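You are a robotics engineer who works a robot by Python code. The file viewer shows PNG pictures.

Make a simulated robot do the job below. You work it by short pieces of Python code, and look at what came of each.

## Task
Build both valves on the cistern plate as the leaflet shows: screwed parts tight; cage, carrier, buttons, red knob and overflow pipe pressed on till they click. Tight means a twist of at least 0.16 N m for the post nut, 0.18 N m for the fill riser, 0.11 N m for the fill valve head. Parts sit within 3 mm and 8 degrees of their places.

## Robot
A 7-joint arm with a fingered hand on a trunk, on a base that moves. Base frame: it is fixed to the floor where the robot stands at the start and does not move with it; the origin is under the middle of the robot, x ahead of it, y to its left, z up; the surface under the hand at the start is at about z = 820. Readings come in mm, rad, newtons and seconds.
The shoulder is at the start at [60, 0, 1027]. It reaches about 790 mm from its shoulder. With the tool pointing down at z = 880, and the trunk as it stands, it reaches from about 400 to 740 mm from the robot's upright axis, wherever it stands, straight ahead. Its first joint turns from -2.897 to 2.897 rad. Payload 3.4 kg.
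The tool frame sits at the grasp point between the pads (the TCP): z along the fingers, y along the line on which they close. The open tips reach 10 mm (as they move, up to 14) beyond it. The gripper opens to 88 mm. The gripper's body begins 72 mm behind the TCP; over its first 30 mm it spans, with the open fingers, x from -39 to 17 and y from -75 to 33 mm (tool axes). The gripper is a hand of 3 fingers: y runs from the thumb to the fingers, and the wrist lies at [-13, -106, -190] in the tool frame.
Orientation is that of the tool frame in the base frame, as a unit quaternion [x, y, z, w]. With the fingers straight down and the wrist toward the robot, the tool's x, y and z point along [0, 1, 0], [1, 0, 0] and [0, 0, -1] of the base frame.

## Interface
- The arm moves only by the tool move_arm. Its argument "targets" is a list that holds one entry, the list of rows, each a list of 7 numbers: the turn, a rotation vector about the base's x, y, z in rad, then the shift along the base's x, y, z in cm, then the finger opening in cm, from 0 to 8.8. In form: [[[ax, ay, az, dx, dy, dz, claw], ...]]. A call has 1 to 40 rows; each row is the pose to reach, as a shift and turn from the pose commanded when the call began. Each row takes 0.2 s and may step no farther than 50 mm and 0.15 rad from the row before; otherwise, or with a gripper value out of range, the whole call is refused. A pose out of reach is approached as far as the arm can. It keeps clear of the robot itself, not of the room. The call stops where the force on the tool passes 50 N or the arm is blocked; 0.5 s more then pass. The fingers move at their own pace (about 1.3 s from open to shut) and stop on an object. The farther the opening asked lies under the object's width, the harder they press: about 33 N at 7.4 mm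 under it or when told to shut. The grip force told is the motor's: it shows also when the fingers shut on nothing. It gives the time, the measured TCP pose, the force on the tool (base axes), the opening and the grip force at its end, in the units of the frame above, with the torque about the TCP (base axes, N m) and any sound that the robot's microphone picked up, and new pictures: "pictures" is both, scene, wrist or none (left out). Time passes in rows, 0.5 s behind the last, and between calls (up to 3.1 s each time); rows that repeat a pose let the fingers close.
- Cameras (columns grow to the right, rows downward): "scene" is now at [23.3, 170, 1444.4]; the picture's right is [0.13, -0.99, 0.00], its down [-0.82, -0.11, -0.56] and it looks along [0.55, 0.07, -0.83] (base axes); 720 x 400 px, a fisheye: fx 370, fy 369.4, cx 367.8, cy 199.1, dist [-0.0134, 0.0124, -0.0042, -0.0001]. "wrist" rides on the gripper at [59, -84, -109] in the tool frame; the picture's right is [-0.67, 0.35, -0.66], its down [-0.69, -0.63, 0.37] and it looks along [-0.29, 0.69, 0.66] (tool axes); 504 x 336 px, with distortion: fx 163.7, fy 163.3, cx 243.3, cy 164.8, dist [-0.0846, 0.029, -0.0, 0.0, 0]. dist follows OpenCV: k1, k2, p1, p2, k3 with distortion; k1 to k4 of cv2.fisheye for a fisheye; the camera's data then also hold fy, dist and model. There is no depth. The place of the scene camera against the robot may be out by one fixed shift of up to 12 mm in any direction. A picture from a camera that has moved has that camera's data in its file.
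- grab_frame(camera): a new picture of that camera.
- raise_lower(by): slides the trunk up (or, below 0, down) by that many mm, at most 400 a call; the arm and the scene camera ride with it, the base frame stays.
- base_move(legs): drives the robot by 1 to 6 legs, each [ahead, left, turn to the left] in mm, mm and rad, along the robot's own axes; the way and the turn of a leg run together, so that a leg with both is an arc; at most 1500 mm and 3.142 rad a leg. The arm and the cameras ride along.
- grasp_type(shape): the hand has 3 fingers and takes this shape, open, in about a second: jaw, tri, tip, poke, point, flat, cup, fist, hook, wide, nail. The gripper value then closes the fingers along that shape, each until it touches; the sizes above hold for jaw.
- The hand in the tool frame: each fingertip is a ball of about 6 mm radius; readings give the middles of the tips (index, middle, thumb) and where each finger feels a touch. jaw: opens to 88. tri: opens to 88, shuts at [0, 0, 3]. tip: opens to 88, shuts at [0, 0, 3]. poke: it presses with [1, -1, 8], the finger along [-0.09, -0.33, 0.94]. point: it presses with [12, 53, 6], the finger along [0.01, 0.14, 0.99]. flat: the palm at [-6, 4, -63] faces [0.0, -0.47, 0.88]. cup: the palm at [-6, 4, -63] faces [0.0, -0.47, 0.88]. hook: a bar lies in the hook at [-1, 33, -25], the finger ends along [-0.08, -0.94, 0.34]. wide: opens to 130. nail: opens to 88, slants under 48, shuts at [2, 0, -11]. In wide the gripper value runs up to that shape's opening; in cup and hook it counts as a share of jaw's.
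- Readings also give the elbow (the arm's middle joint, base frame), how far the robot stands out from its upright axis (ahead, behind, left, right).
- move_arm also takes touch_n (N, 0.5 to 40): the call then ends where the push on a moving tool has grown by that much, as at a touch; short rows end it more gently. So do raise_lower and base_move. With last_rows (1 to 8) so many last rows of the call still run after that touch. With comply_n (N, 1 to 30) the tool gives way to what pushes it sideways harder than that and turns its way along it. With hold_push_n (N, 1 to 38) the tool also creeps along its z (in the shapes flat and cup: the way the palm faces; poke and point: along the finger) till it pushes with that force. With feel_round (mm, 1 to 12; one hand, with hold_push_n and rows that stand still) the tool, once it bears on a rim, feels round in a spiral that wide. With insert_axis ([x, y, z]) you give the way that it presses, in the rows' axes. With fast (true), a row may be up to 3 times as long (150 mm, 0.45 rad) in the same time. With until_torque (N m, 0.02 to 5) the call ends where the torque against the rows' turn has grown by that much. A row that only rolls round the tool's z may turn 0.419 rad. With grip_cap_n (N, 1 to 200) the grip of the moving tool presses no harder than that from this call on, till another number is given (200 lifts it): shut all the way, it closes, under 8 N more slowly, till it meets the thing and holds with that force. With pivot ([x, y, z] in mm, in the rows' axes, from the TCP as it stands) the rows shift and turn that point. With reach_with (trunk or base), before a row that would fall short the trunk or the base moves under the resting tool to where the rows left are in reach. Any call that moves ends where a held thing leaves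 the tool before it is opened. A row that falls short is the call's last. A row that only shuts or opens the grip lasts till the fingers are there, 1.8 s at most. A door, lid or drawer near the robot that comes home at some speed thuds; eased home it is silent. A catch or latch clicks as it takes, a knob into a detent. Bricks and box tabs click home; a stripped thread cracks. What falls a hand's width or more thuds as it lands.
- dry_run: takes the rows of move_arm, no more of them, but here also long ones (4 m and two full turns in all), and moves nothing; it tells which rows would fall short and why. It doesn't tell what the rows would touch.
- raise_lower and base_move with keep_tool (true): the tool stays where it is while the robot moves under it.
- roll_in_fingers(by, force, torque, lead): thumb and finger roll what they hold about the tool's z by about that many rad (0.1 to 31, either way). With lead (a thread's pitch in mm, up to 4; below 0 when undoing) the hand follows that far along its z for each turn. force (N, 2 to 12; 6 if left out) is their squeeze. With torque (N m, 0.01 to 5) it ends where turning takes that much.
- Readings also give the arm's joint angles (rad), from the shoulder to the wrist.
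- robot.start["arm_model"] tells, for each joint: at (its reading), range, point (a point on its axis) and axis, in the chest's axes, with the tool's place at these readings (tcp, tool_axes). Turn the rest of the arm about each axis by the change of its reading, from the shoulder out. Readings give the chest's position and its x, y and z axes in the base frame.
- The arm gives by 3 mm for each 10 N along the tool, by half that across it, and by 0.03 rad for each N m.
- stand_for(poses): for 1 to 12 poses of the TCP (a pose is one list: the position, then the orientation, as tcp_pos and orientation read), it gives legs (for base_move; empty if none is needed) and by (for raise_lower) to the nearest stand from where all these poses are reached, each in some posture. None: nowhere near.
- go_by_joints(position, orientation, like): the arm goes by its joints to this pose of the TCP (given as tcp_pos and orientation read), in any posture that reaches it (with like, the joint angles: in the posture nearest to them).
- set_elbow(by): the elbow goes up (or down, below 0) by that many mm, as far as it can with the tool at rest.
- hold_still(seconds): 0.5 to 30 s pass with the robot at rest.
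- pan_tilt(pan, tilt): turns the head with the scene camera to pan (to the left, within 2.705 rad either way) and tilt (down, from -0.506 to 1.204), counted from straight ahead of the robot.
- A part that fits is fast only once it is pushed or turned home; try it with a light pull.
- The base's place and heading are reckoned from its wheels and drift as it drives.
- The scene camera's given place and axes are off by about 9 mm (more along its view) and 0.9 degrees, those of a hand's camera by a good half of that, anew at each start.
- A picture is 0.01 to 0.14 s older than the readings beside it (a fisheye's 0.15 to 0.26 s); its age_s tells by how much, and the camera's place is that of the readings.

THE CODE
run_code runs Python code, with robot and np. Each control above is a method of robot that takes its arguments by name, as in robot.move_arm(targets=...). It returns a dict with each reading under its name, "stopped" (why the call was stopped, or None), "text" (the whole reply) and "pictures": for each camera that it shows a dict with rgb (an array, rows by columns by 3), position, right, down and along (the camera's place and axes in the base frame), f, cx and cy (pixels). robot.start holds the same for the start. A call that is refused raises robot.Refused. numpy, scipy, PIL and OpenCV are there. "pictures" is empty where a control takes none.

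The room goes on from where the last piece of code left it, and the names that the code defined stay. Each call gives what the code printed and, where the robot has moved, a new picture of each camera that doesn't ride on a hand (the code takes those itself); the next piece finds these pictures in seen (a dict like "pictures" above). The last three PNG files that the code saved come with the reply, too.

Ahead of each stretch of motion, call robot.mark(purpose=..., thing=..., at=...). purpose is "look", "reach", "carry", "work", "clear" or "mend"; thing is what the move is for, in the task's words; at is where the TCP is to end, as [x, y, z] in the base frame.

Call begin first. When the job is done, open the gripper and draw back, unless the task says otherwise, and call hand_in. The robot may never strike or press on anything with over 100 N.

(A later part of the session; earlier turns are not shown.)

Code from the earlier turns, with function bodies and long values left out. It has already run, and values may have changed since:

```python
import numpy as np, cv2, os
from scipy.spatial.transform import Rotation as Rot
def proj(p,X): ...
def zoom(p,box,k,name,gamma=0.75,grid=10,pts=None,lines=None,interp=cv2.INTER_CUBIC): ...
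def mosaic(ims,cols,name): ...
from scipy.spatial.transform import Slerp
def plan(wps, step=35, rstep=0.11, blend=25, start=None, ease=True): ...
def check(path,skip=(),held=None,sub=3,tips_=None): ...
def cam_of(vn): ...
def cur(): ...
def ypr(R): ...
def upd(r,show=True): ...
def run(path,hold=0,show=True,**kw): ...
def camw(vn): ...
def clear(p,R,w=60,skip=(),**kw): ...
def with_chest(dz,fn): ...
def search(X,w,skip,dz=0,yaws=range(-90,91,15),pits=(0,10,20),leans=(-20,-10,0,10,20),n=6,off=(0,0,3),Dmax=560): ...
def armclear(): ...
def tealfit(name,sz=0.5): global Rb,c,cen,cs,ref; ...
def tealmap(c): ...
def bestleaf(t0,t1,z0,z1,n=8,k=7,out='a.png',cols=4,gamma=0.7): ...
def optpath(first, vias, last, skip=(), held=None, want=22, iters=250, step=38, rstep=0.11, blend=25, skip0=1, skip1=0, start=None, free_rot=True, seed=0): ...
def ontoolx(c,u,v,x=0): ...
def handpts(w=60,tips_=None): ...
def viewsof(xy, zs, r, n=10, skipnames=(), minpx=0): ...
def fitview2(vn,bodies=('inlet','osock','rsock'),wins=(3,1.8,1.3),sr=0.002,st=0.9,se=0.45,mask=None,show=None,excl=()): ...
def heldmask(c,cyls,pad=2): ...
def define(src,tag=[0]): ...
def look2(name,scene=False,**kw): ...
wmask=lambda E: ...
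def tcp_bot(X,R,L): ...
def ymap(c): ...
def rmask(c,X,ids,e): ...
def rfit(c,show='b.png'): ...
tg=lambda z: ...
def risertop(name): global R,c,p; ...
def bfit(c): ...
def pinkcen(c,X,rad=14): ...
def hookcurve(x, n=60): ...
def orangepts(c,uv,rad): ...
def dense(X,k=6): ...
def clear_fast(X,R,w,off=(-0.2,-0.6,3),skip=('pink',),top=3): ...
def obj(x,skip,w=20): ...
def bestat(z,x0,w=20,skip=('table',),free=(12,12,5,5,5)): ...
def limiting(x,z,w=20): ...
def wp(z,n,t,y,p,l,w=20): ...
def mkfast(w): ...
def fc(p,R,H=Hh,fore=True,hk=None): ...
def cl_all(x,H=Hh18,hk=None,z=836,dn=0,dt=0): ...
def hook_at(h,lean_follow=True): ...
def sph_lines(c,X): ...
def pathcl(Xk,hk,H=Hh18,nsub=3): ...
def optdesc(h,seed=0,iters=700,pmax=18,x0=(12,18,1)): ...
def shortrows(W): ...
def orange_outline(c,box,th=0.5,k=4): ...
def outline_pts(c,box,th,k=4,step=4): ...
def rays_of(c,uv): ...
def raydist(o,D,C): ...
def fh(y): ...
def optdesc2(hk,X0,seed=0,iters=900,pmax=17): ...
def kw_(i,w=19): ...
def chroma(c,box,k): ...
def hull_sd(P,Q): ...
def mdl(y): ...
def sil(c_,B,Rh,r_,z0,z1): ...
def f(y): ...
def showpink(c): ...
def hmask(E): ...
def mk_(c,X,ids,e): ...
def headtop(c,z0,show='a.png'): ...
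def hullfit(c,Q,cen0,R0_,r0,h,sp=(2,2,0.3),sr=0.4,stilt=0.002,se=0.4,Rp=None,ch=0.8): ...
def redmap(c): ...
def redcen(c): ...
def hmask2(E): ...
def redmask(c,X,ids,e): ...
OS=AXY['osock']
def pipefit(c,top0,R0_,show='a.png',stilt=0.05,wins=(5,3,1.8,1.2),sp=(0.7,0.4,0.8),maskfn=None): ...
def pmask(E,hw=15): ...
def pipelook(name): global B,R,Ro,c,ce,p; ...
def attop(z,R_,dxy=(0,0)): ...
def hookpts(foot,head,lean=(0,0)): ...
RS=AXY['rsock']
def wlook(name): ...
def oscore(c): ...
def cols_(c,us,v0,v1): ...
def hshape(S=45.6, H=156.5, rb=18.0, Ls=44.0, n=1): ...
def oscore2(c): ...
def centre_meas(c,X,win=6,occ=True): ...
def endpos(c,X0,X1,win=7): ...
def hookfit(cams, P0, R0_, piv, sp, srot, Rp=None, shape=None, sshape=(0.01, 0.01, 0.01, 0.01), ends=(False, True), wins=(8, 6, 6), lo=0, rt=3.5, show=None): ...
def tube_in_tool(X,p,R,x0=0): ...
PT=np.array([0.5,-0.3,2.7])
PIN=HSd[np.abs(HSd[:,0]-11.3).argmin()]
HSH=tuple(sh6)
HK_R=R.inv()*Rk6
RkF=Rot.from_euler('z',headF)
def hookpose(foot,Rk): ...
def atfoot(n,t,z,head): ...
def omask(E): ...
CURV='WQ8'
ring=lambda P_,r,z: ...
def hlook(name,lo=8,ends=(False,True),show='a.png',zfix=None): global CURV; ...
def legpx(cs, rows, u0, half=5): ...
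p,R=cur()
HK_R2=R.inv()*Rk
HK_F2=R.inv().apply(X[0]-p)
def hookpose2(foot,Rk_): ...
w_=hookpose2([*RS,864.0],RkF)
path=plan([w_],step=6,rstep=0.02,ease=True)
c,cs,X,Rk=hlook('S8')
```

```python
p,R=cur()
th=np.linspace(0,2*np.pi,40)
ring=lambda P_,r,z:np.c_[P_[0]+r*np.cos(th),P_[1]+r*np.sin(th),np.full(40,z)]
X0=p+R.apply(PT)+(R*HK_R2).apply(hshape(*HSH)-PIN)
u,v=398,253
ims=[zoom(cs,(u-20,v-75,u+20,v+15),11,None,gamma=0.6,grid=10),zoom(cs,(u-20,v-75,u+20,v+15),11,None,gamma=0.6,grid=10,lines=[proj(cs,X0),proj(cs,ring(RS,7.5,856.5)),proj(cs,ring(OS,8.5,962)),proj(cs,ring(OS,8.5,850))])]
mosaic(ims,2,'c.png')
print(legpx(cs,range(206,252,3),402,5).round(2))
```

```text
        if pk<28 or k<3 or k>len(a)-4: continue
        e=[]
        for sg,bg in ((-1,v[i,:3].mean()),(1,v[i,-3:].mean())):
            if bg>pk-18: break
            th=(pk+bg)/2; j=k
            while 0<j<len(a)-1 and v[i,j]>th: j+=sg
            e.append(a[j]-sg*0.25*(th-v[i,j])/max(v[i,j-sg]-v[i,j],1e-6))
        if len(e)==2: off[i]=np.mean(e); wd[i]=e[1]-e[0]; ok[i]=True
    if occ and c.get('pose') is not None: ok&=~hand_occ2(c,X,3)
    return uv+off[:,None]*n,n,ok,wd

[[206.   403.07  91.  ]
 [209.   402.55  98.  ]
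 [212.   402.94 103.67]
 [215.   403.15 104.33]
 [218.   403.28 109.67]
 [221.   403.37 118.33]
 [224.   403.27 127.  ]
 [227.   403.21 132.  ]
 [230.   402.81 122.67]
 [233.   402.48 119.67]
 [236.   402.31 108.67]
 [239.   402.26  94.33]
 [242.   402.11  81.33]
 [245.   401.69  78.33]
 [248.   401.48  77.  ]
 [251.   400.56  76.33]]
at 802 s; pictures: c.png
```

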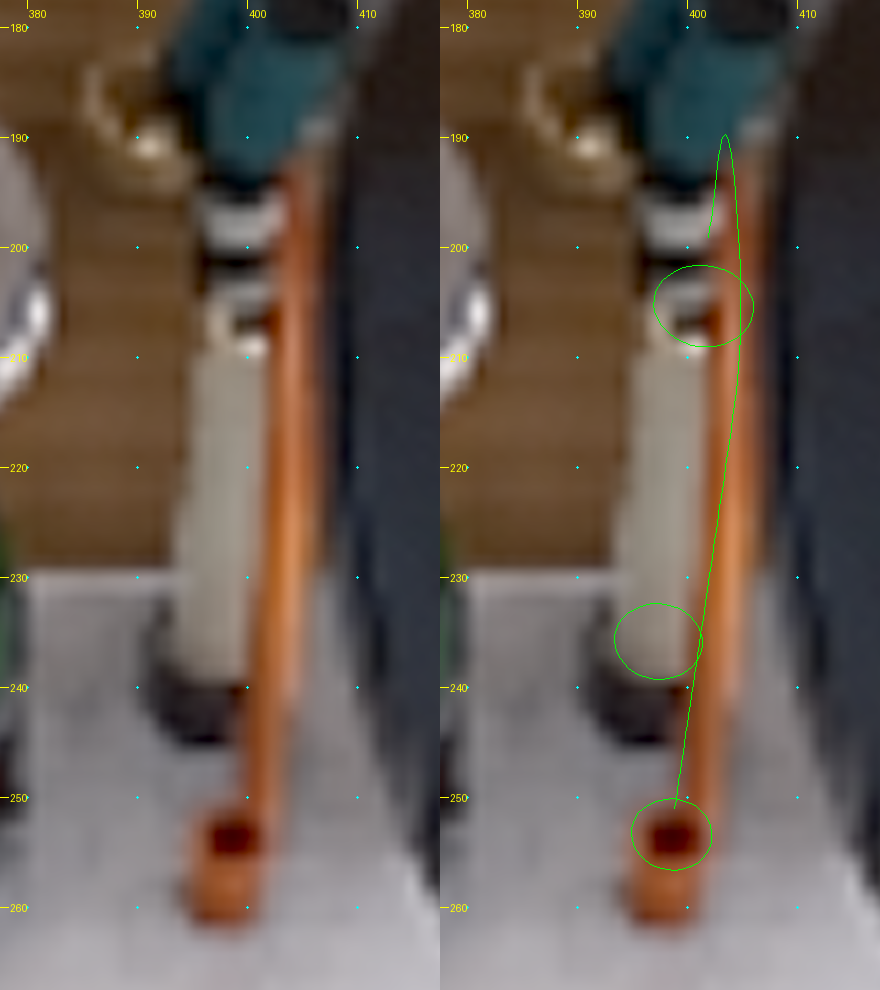

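```python
def csloc(name):
    cs=dict(cam_of('S'+name)); cs['cx']=cs['cx']-0.3; cs.pop('pose',None); return cs
def hjoint(name,R0k=None,lo=7,ends=(False,True),show='a.png',srot=(.04,.03,.04)):
    c=camw('W'+name); cs=csloc(name); p,R=cur()
    X,Rk,sh=hookfit([c,cs],p+R.apply(PT),R0k if R0k is not None else R*HK_R2,PIN,(2.5,0.5,0.5),srot,Rp=R,ends=ends,lo=lo,show=show,wins=(6,5,5))
    print('   tcp',p.round(1),ypr(R),'foot-RS',(X[0]-[*RS,856.5]).round(1),'tip-OS',(X[-1]-[*OS,962]).round(1),'scene px foot',proj(cs,X[0]).round(1),'wrist px',proj(c,X[0]).round(1),'foot in tool',R.inv().apply(X[0]-p).round(1))
    return X,Rk
X,Rk=hjoint('S8',lo=12)
X,Rk=hjoint('S8',lo=7)
```

```text
hook n [(40, 1), (39, 0)] mad 0.06 dP [ 0.04  0.53 -0.65] [0.18 0.45 0.58] heading 1.6 0.5 tilt [-0.5  2.2] shape [ 46.  155.5  17.4  39.8]
   tcp [ 436.8  189.6 1019.6] [ 91.69 -15.68   2.56] foot-RS [ 2.9 -5.2  5.8] tip-OS [ 2.   1.  15.8] scene px foot [[401.3 251.3]] wrist px [[153.1 244.4]] foot in tool [  5.3 -47.5 150.5]
  hook n [(45, 1), (44, 0)] mad 0.06 dP [-0.01  0.49 -0.69] [0.16 0.43 0.58] heading 1.6 0.5 tilt [-0.6  2.1] shape [ 46.  155.5  17.4  39.8]
   tcp [ 436.8  189.6 1019.6] [ 91.69 -15.68   2.56] foot-RS [ 3.  -5.   5.7] tip-OS [ 2.   1.  15.8] scene px foot [[401.2 251.2]] wrist px [[153.2 244.4]] foot in tool [  5.1 -47.4 150.6]
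at 802 s; pictures: a.png
```

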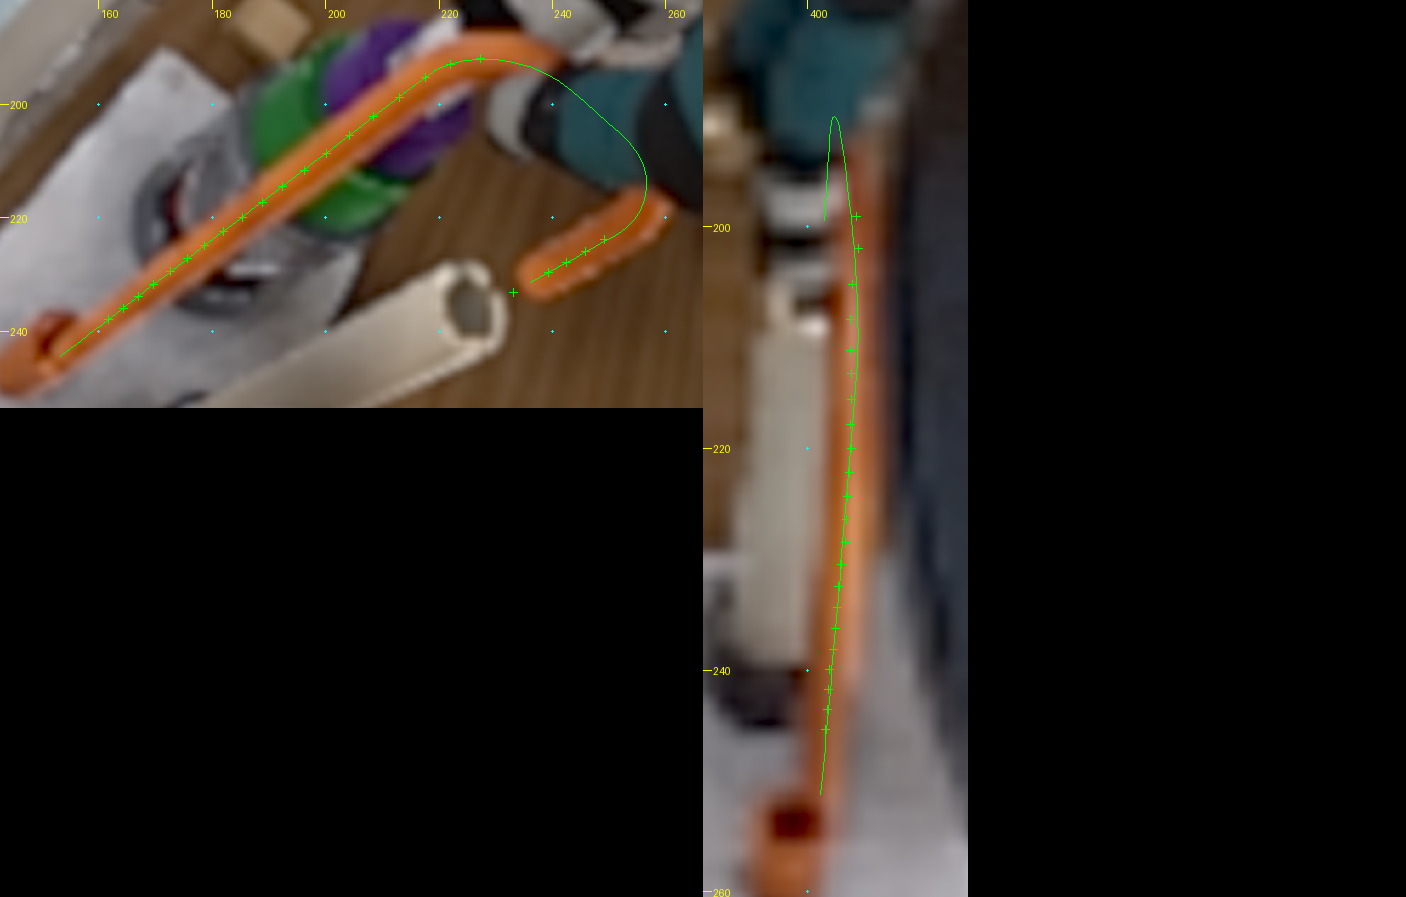

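```python
p,R=cur(); dR=Rot.from_rotvec([0,0,np.radians(-2.0)])
ft=np.array([*RS,856.5+3.2]); p1=ft+dR.apply(p-X[0]); R1=dR*R
print(p1.round(1),ypr(R1))
robot.mark(purpose='carry',thing='orange refill hook',at=p1.round(0).tolist())
path=plan([(p1,R1,0)],step=2.5,rstep=0.012,ease=True); print(len(path))
r=run(path,hold=1,touch_n=3)
HK_R2=R.inv()*Rk
def hlook2(name,**kw):
    global CURV
    CURV='W'+name
    c=look2(name,scene=True,bodies=('osock','riser2','ovf2'),excl=('inlet_i','ovf_i','inlet_o','head','knob','osock_i'),mask=omask)
    X,Rk=hjoint(name,**kw); cs=csloc(name)
    u,v=398,253; uv=proj(c,[RS[0],RS[1],856.5])[0]; uo=proj(c,[OS[0],OS[1],962])[0]
    mosaic([zoom(cs,(u-13,v-16,u+13,v+10),18,None,gamma=0.6,grid=10),zoom(c,(uv[0]-13,uv[1]-13,uv[0]+13,uv[1]+13),18,None,gamma=0.7,grid=10),zoom(c,(uo[0]-15,uo[1]-20,uo[0]+24,uo[1]+19),12,None,gamma=0.7,grid=10)],3,'b.png')
    return X,Rk
X,Rk=hlook2('T8')
```

```text
[ 434.   194.2 1017.1] [ 89.69 -15.68   2.56]
5
t 803.2 stop: None | tcp [ 434.01542556  194.20187517 1018.1       ] ypr [ 89.77 -15.77   2.46] F [0.5, 0.4, 0.4] T [0.0, -0.01, -0.01] w 1.8 g 2.7
   > touch: [[0.8, 4.1, 4.1], -, [0.5, -4.3, 3.7]]
   > joints allow a turn about the tool's z of: [1.745, -4.538]
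   q [2.152, -0.651, 2.08, 1.878, -1.766, -1.655, 0.822] chest z 1113.1 tips [[0.8, 7.8, 4.1], [-7.7, -3.8, -44.9], [-0.1, -9.5, 3.3]]
   read-est [ 0. -0.  1.] [ 0.0018 -0.0012  0.001 ]
  WT8 n 106 mad 0.21 rot [-0.0021  0.0002 -0.0008] tr [ 1.  -1.  -0.8] [0.41 0.48 0.69]
  seen [ 433.7  193.5 1016.5] [ 89.62 -15.67   2.59] seen-read [-0.3 -0.7 -1.6]
  seen-est [-0.31 -0.71 -0.65] [-0.0003  0.0004 -0.001 ]
  hook n [(45, 1), (50, 0)] mad 0.06 dP [ 0.03  0.06 -0.37] [0.18 0.37 0.45] heading -1.4 0.4 tilt [ 1.  -1.9] shape [ 46.  155.5  17.4  39.8]
   tcp [ 433.7  193.5 1016.5] [ 89.62 -15.67   2.59] foot-RS [-4.2  9.9  3. ] tip-OS [-1.7  5.4 12.6] scene px foot [[393.3 253.6]] wrist px [[157.3 236.6]] foot in tool [  6.4 -36.5 153.3]
at 803 s; pictures: scene, a.png, b.png
```

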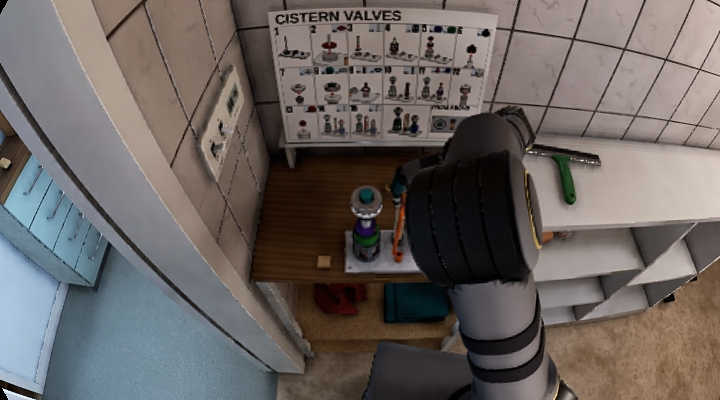

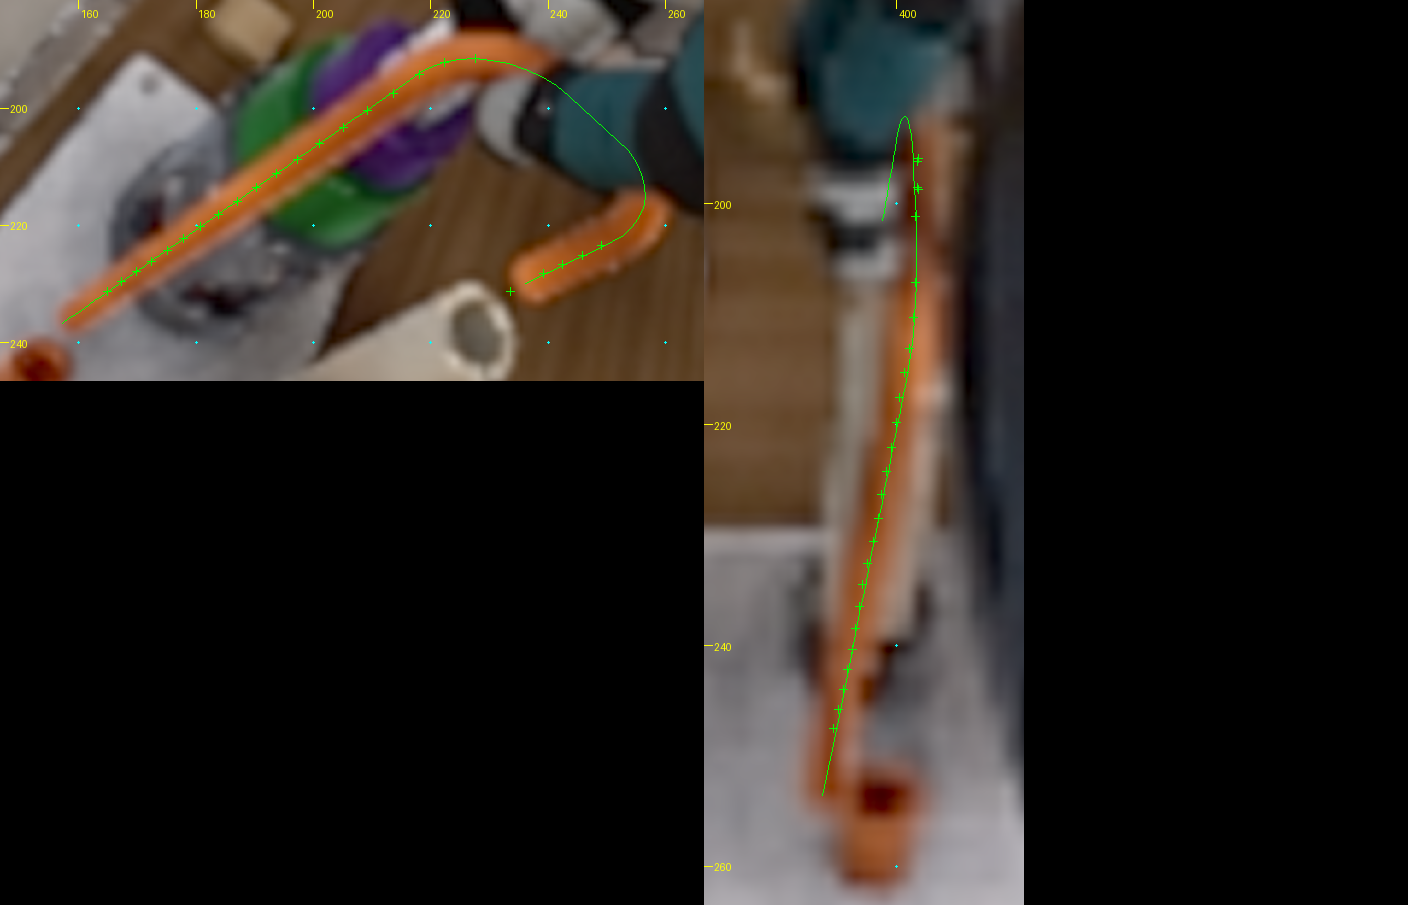

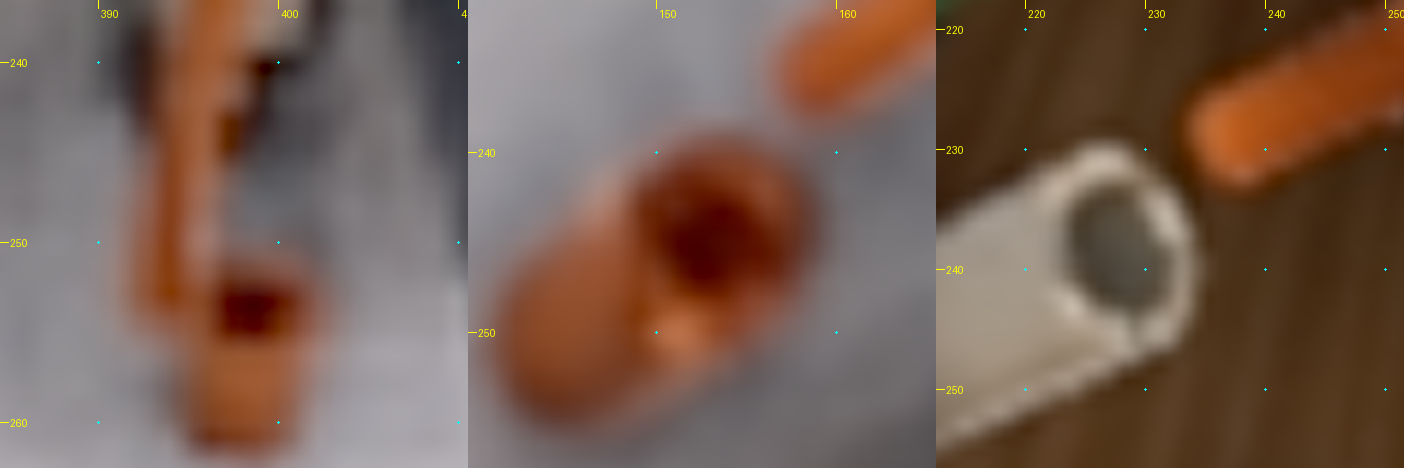

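```python
def footu(rgb,rows=(244,245,246,247,248),lo=386,hi=411):
    rgb=np.asarray(rgb,float); us=np.arange(lo,hi); o=[]
    for v in rows:
        s=np.clip(rgb[v,us,0]-rgb[v,us,2]-25,0,None); o.append((s*us).sum()/max(s.sum(),1e-6))
    return np.mean(o)
for i in range(6):
    r=robot.hold_still(seconds=0.5); upd(r,False)
    g=robot.grab_frame(camera='scene')
    pc=g['pictures']['scene']
    print(r['clock'],round(footu(pc['rgb']),2),r['width'],r['grasp_force'],r['ft_force'],r['fingertips'])
```

```text
803.7 394.46 1.8 3.3 [0.5, -0.3, -0.2] [[0.8, 7.8, 4.1], [-7.7, -3.8, -44.9], [-0.1, -9.5, 3.3]]
804.2 394.46 1.8 2.6 [0.0, 0.1, 0.1] [[0.8, 7.8, 4.1], [-7.7, -3.8, -44.9], [-0.1, -9.5, 3.3]]
804.7 394.46 1.8 2.4 [0.2, 0.2, -0.4] [[0.8, 7.8, 4.1], [-7.7, -3.8, -44.9], [-0.1, -9.5, 3.3]]
805.2 394.46 1.8 3.2 [0.9, 0.5, -0.5] [[0.8, 7.8, 4.1], [-7.7, -3.8, -44.9], [-0.1, -9.5, 3.3]]
805.8 394.46 1.8 3.3 [-0.5, -0.1, 0.4] [[0.8, 7.8, 4.1], [-7.7, -3.8, -44.9], [-0.1, -9.5, 3.3]]
806.3 394.45 1.8 3.0 [0.0, -0.6, 0.5] [[0.8, 7.8, 4.1], [-7.7, -3.8, -44.9], [-0.1, -9.5, 3.3]]
at 806 s; pictures: scene
```

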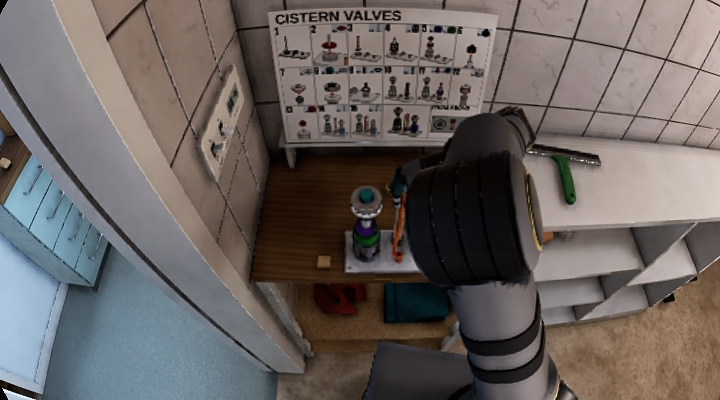

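```python
p,R=cur(); HK_R2=R.inv()*Rk; HK_F2=R.inv().apply(X[0]-p)
w_=hookpose2([*RS,856.5+2.8],RkF); print(w_[0].round(1),ypr(w_[1]))
robot.mark(purpose='carry',thing='orange refill hook',at=w_[0].round(0).tolist())
def sm(p1,R1,n,w=0):
    p0,R0_=cur(); sl=Slerp([0,1],Rot.concatenate([R0_,R1])); U=(1-np.cos(np.pi*np.arange(1,n+1)/n))/2
    return [(p0+(np.array(p1)-p0)*u,sl(u),w) for u in U]
r=run(sm(w_[0],w_[1],6),hold=0)
X,Rk=hlook2('U8',ends=(False,True))
```

```text
[ 435.2  189.  1016.5] [ 90.78 -13.64   2.02]
t 807.7 stop: None | tcp [ 435.11542556  191.30187517 1017.7       ] ypr [ 90.86 -14.14   2.15] F [-0.9, 0.5, 0.3] T [0.0, 0.03, 0.0] w 1.8 g 3.5
   > touch: [[1.3, 3.6, 4.5], -, [-0.4, -3.9, 4.3]]
   > joints allow a turn about the tool's z of: [1.745, -4.538]
   q [2.142, -0.653, 2.066, 1.868, -1.789, -1.649, 0.815] chest z 1113.1 tips [[0.8, 7.8, 4.1], [-7.7, -3.8, -44.9], [-0.1, -9.5, 3.3]]
   read-est [-0.1  2.4  1.2] [0.0079 0.0043 0.0021]
  WU8 n 107 mad 0.2 rot [-0.0024  0.0003 -0.0013] tr [ 1.  -1.  -1.1] [0.41 0.49 0.67]
  seen [ 435.2  190.4 1016.2] [ 90.72 -13.99   2.12] seen-read [ 0.1 -0.9 -1.5]
  seen-est [-0.03  1.45 -0.36] [ 0.0055  0.0031 -0.0005]
  hook n [(44, 1), (33, 0)] mad 0.07 dP [-0.    0.15 -0.26] [0.18 0.44 0.45] heading -0.4 0.5 tilt [ 0.1 -0.8] shape [ 46.  155.5  17.4  39.8]
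   tcp [ 435.2  190.4 1016.2] [ 90.72 -13.99   2.12] foot-RS [-0.4  3.8  2.6] tip-OS [ 0.3  2.2 12.8] scene px foot [[396.6 252.7]] wrist px [[158.2 235.9]] foot in tool [  6.  -35.1 153.5]
at 808 s; pictures: scene, a.png, b.png
```

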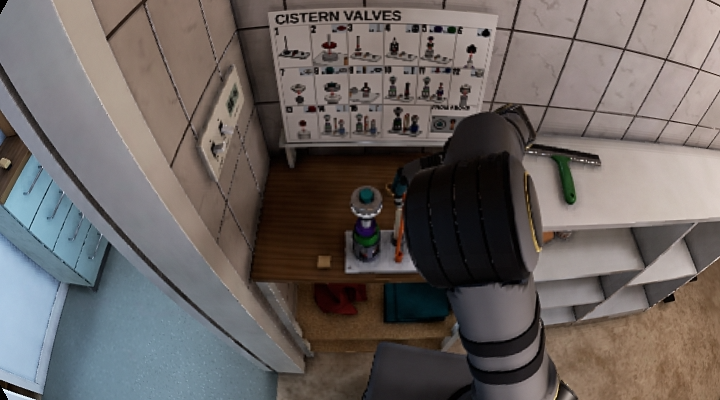

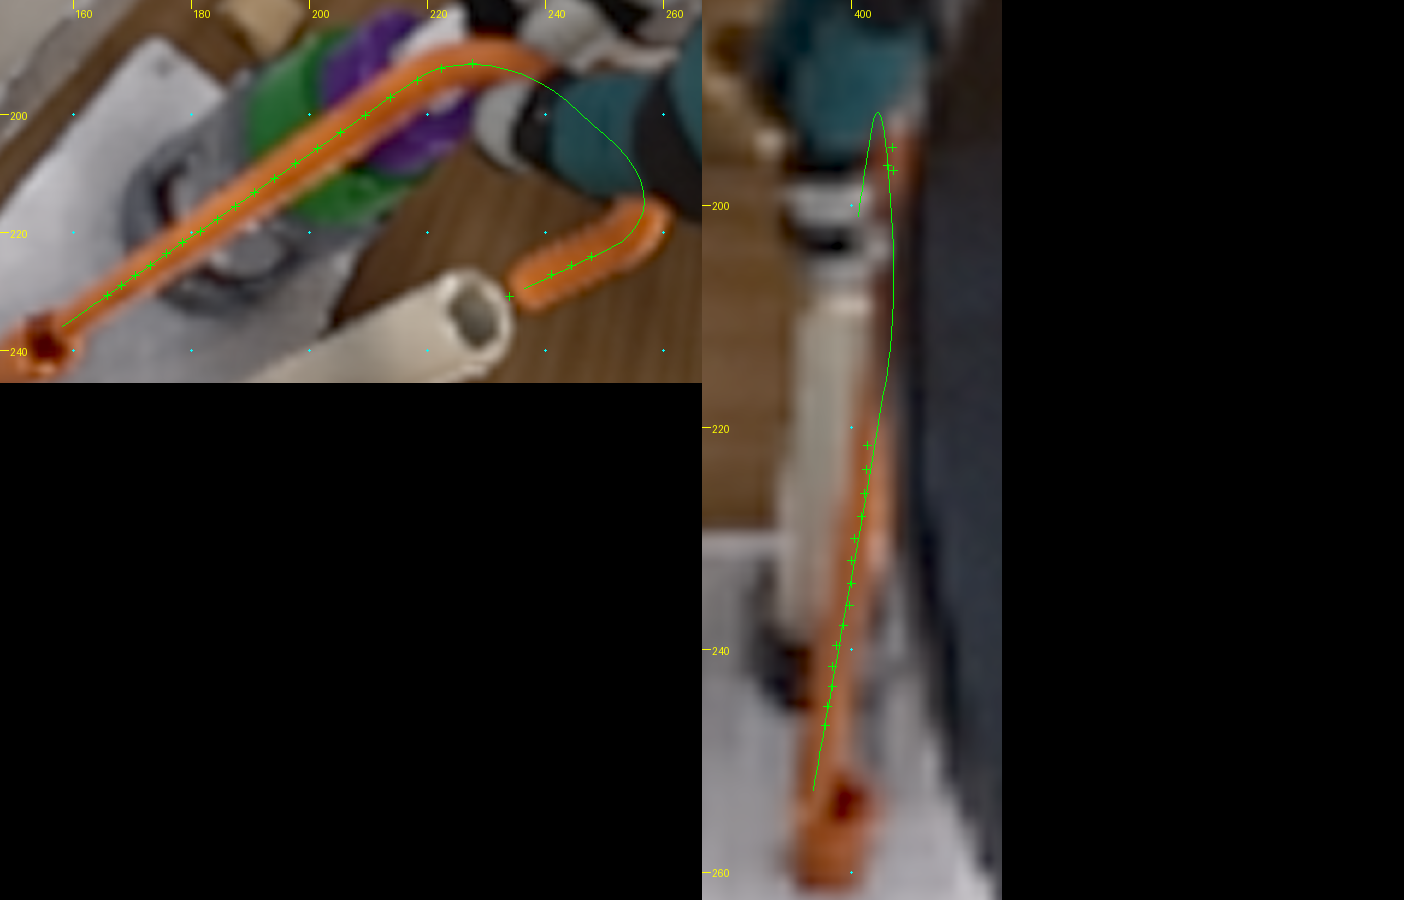

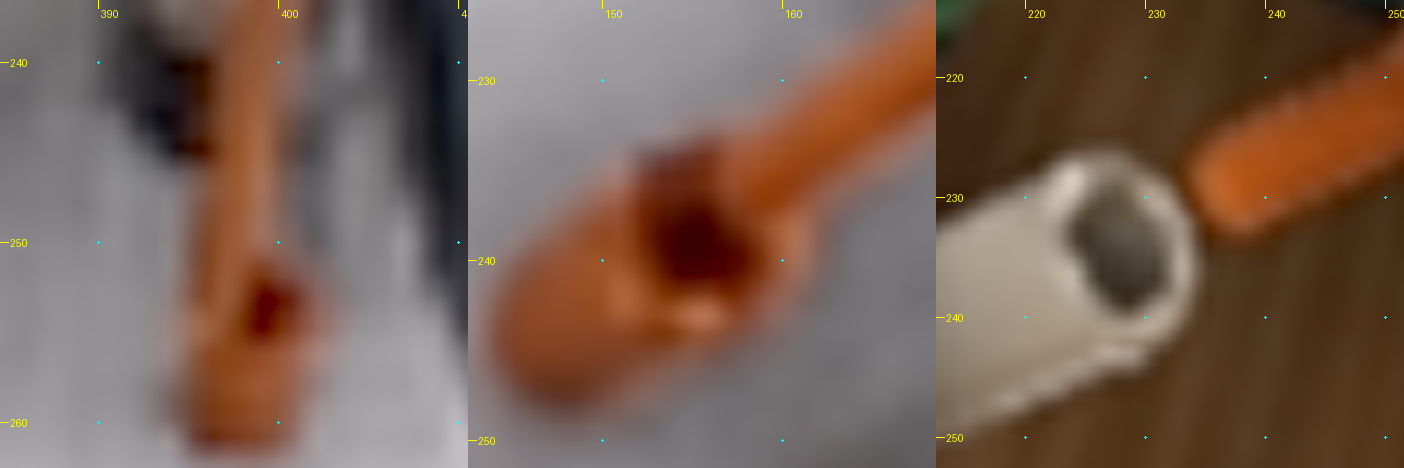

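```python
p,R=cur(); HK_R2=R.inv()*Rk; HK_F2=R.inv().apply(X[0]-p)
p1=p+[0.3,-3.6,-1.0]
robot.mark(purpose='carry',thing='orange refill hook',at=p1.round(0).tolist())
r=run(sm(p1,R,4),hold=0)
X,Rk=hlook2('V8',ends=(False,True))
```

```text
t 808.7 stop: None | tcp [ 435.91542556  188.30187517 1016.1       ] ypr [ 90.76 -14.01   2.07] F [-0.2, -0.2, -0.5] T [0.04, 0.0, -0.05] w 1.8 g 2.7
   > touch: [[1.1, 4.8, 4.1], -, [0.0, -5.3, 4.1]]
   > joints allow a turn about the tool's z of: [1.745, -4.538]
   q [2.152, -0.656, 2.065, 1.868, -1.791, -1.656, 0.806] chest z 1113.0 tips [[0.8, 7.8, 4.1], [-7.7, -3.8, -44.9], [-0.1, -9.5, 3.3]]
   read-est [0.4 1.5 0.9] [ 0.0006 -0.0008  0.0005]
  WV8 n 111 mad 0.21 rot [-0.0011  0.0003 -0.0011] tr [ 1.  -1.7  0.4] [0.39 0.41 0.61]
  seen [ 435.7  186.  1016.4] [ 90.74 -13.98   2.1 ] seen-read [-0.3 -2.3  0.3]
  seen-est [ 0.17 -0.79  1.2 ] [-0.0001 -0.0003  0.0003]
  hook n [(44, 1), (22, 0)] mad 0.06 dP [0.08 0.26 0.22] [0.19 0.5  0.35] heading -0.2 0.4 tilt [ 0.1 -1.7] shape [ 46.  155.5  17.4  39.8]
   tcp [ 435.7  186.  1016.4] [ 90.74 -13.98   2.1 ] foot-RS [0.2 1.7 3.2] tip-OS [ 0.8 -1.4 13.6] scene px foot [[397.6 252.4]] wrist px [[159.6 234.7]] foot in tool [  5.4 -32.8 153.6]
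at 809 s; pictures: scene, a.png, b.png
```

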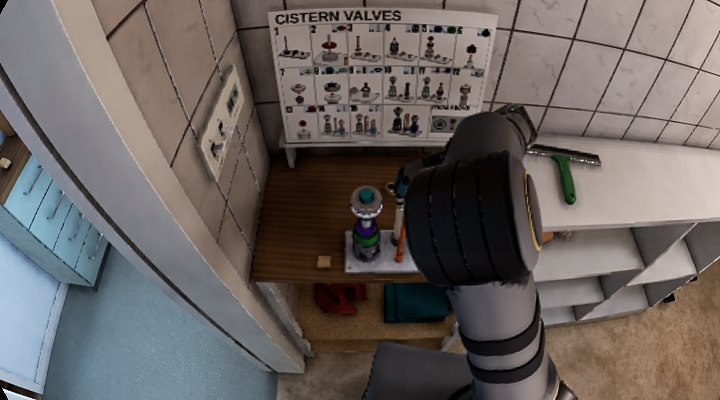

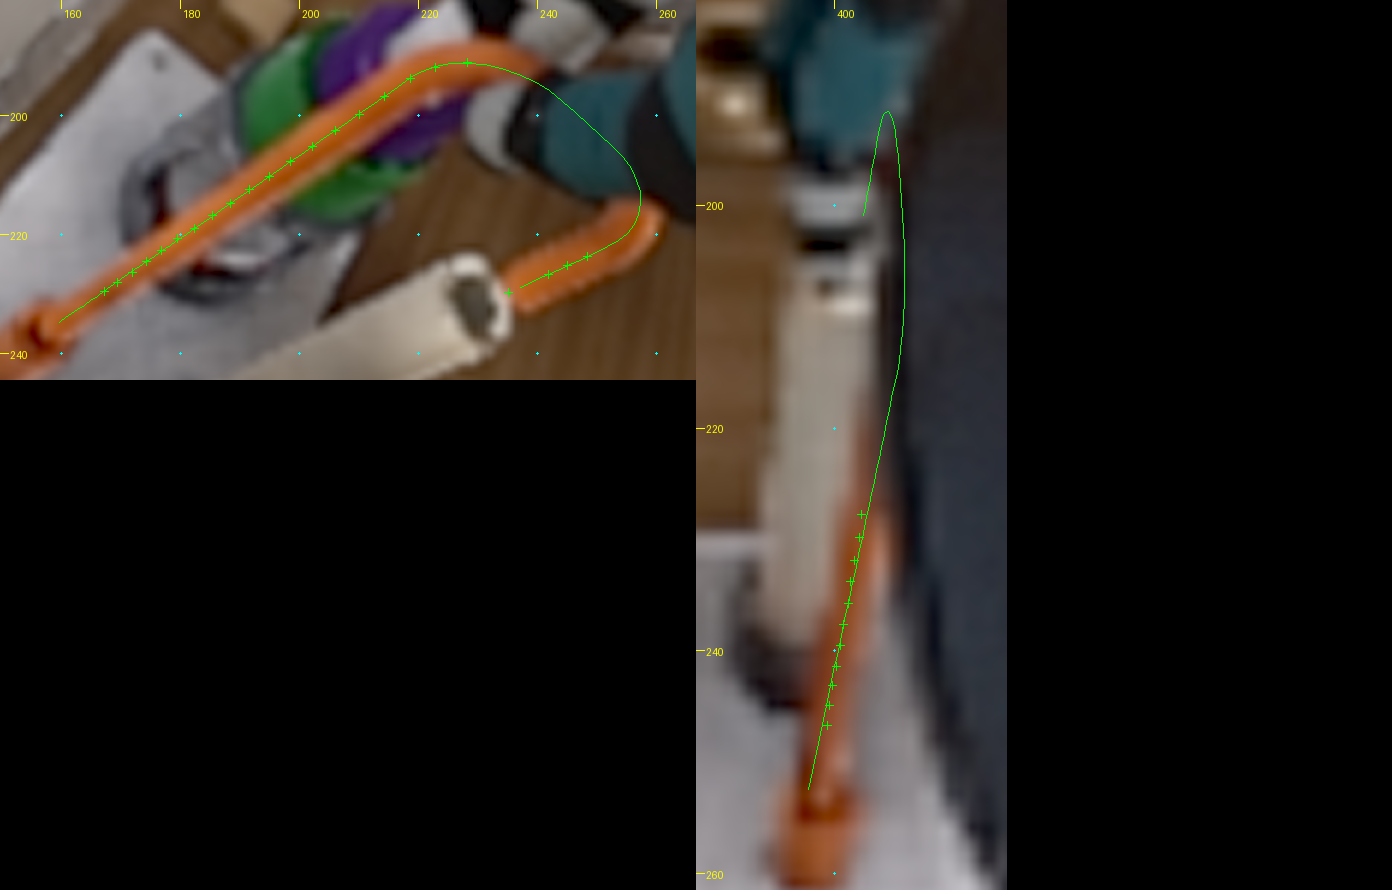

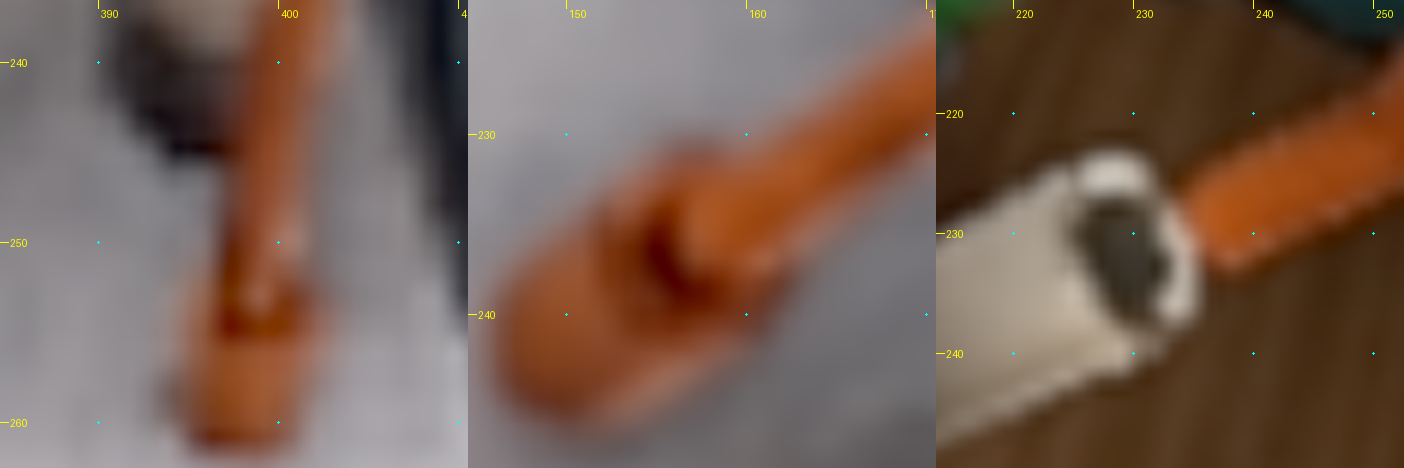

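```python
p,R=cur(); HK_R2=R.inv()*Rk; HK_F2=R.inv().apply(X[0]-p)
p1=p+[-0.4,-0.3,-8.0]
robot.mark(purpose='carry',thing='orange refill hook',at=p1.round(0).tolist())
path=[(p+[-0.4*min(1,i/2),-0.3*min(1,i/2),-8.0*i/7],R,0) for i in range(1,8)]
r=run(path,hold=0,touch_n=2.2)
X,Rk=hlook2('W8',ends=(False,True),lo=8)
```

```text
t 810.5 stop: None | tcp [ 435.51542556  188.40187517 1008.2       ] ypr [ 90.88 -14.13   2.04] F [0.5, -0.1, 0.3] T [0.03, 0.01, 0.03] w 1.8 g 3.0
   > touch: [[0.5, 3.7, 4.0], -, [0.4, -4.0, 4.0]]
   > joints allow a turn about the tool's z of: [1.745, -4.538]
   q [2.159, -0.674, 2.073, 1.874, -1.78, -1.653, 0.789] chest z 1113.0 tips [[0.8, 7.8, 4.1], [-7.7, -3.8, -44.9], [-0.1, -9.5, 3.3]]
   read-est [ 0.3  2.7 -0.2] [ 0.0027 -0.0005  0.0021]
  WW8 n 110 mad 0.2 rot [-0.002   0.0002 -0.001 ] tr [ 0.5 -2.6  0.5] [0.38 0.4  0.6 ]
  seen [ 435.3  185.3 1008.7] [ 90.72 -14.07   2.06] seen-read [-0.2 -3.1  0.5]
  seen-est [ 0.09 -0.41  0.29] [ 0.0017 -0.0003 -0.0005]
  hook n [(43, 1), (16, 0)] mad 0.04 dP [-0.02  0.2  -0.29] [0.19 0.51 0.5 ] heading -0.4 0.5 tilt [ 0.1 -1.3] shape [ 46.  155.5  17.4  39.8]
   tcp [ 435.3  185.3 1008.7] [ 90.72 -14.07   2.06] foot-RS [-0.1 -0.1 -5. ] tip-OS [ 0.4 -2.5  5.3] scene px foot [[398.2 254.6]] wrist px [[158.7 235.5]] foot in tool [  5.7 -34.2 153.8]
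at 810 s; pictures: scene, a.png, b.png
```

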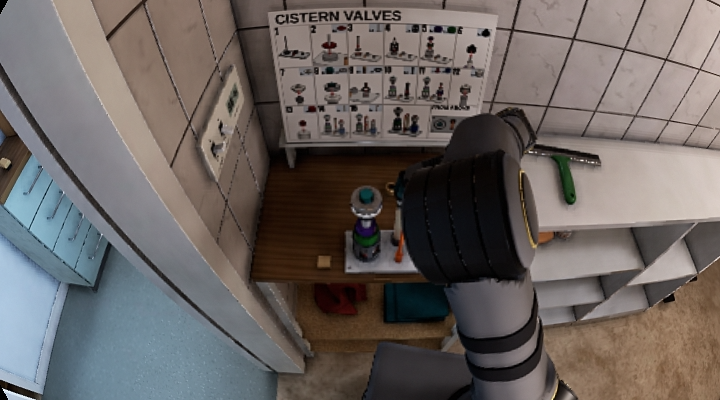

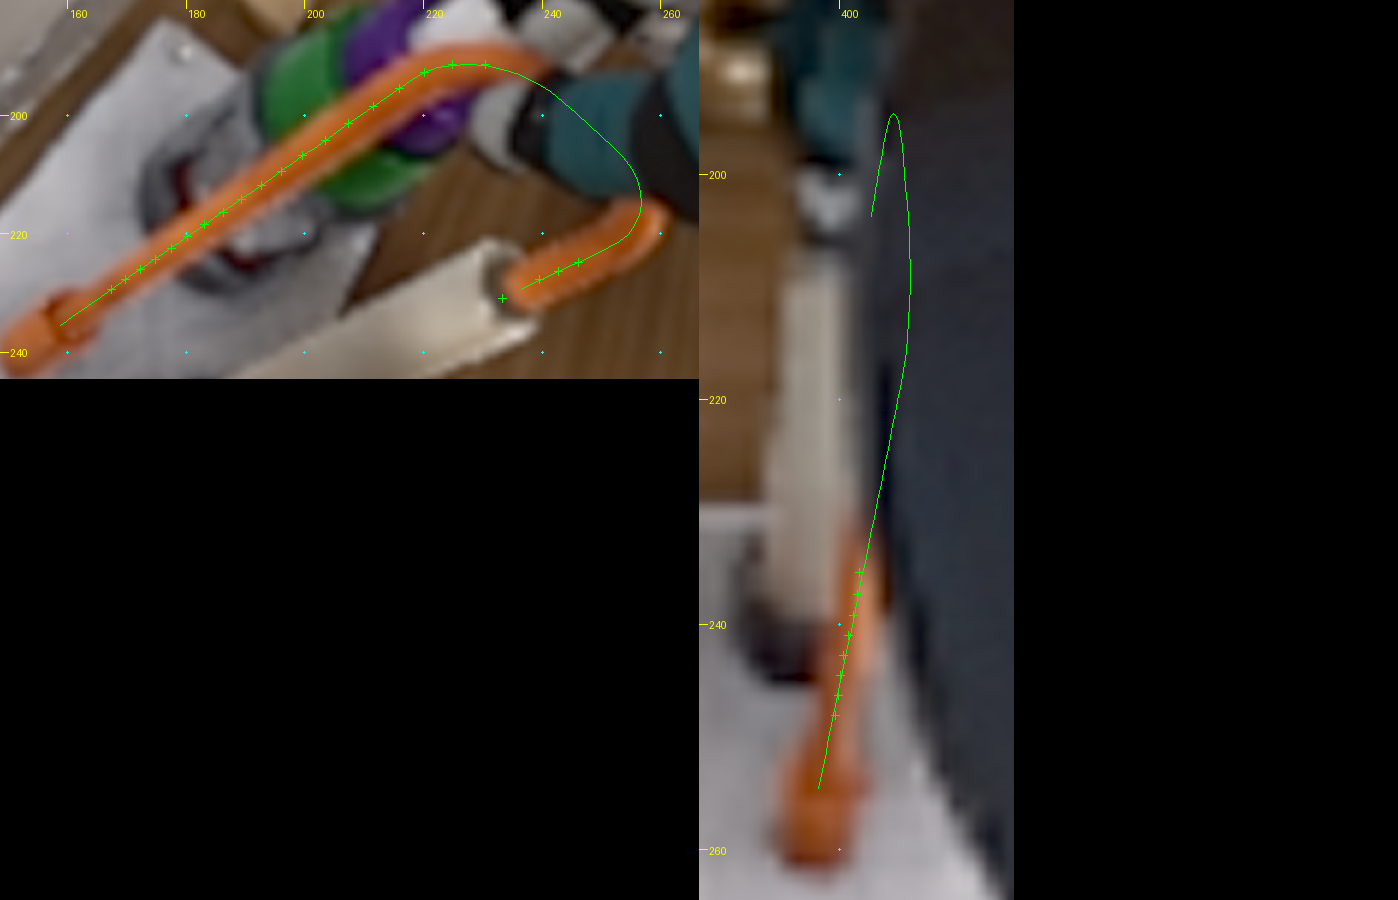

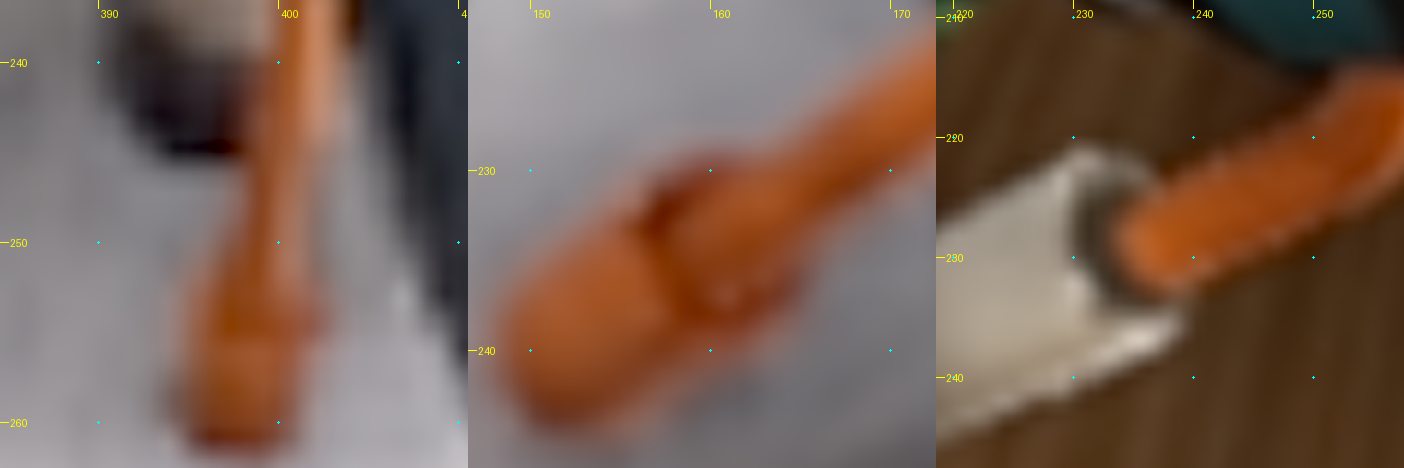

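```python
p,R=cur()
ds=[(-0.2,1.4,-0.8),(-0.4,2.8,-1.8),(-0.5,3.2,-3.2),(-0.5,3.2,-4.8),(-0.5,3.2,-6.4),(-0.5,3.2,-8.2),(-0.5,3.2,-10.4),(-0.5,3.2,-12.6),(-0.5,3.2,-14.6),(-0.5,3.2,-16.2),(-0.5,3.2,-17.4)]
path=[(p+d,R,0) for d in ds]
robot.mark(purpose='carry',thing='orange refill hook',at=path[-1][0].round(0).tolist())
r=run(path,hold=0,touch_n=2.2)
X,Rk=hlook2('X8',ends=(False,False),lo=12)
```

```text
t 813.1 stop: None | tcp [434.31542556 190.40187517 991.1       ] ypr [ 90.88 -14.13   2.04] F [-0.4, 0.7, -0.5] T [0.03, -0.01, -0.01] w 1.8 g 2.9
   > touch: [[1.0, 4.2, 4.2], -, [0.1, -3.3, 3.3]]
   > joints allow a turn about the tool's z of: [1.92, -4.538]
   q [2.182, -0.702, 2.119, 1.885, -1.759, -1.625, 0.756] chest z 1112.7 tips [[0.8, 7.8, 4.1], [-7.7, -3.8, -44.9], [-0.1, -9.5, 3.3]]
   read-est [-0.5  1.9 -0.2] [ 0.001  -0.0002  0.0026]
  WX8 n 112 mad 0.22 rot [-0.0021 -0.0005 -0.0014] tr [ 0.2 -1.8  0.1] [0.35 0.35 0.57]
  seen [434.6 188.3 990.7] [ 90.74 -13.98   2.09] seen-read [ 0.2 -2.1 -0.4]
  seen-est [-0.28 -0.2  -0.56] [-0.0016  0.0001  0.0004]
  hook n [(37, 0), (14, 0)] mad 0.06 dP [0.02 0.17 0.11] [0.2  0.49 0.42] heading 0.2 0.5 tilt [-0.2 -0.8] shape [ 46.  155.5  17.4  39.8]
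   tcp [434.6 188.3 990.7] [ 90.74 -13.98   2.09] foot-RS [ -0.2   1.5 -22.6] tip-OS [ -0.2   0.5 -12.2] scene px foot [[396.8 258.3]] wrist px [[158.5 236.4]] foot in tool [  5.3 -35.4 153.1]
at 813 s; pictures: scene, a.png, b.png
```

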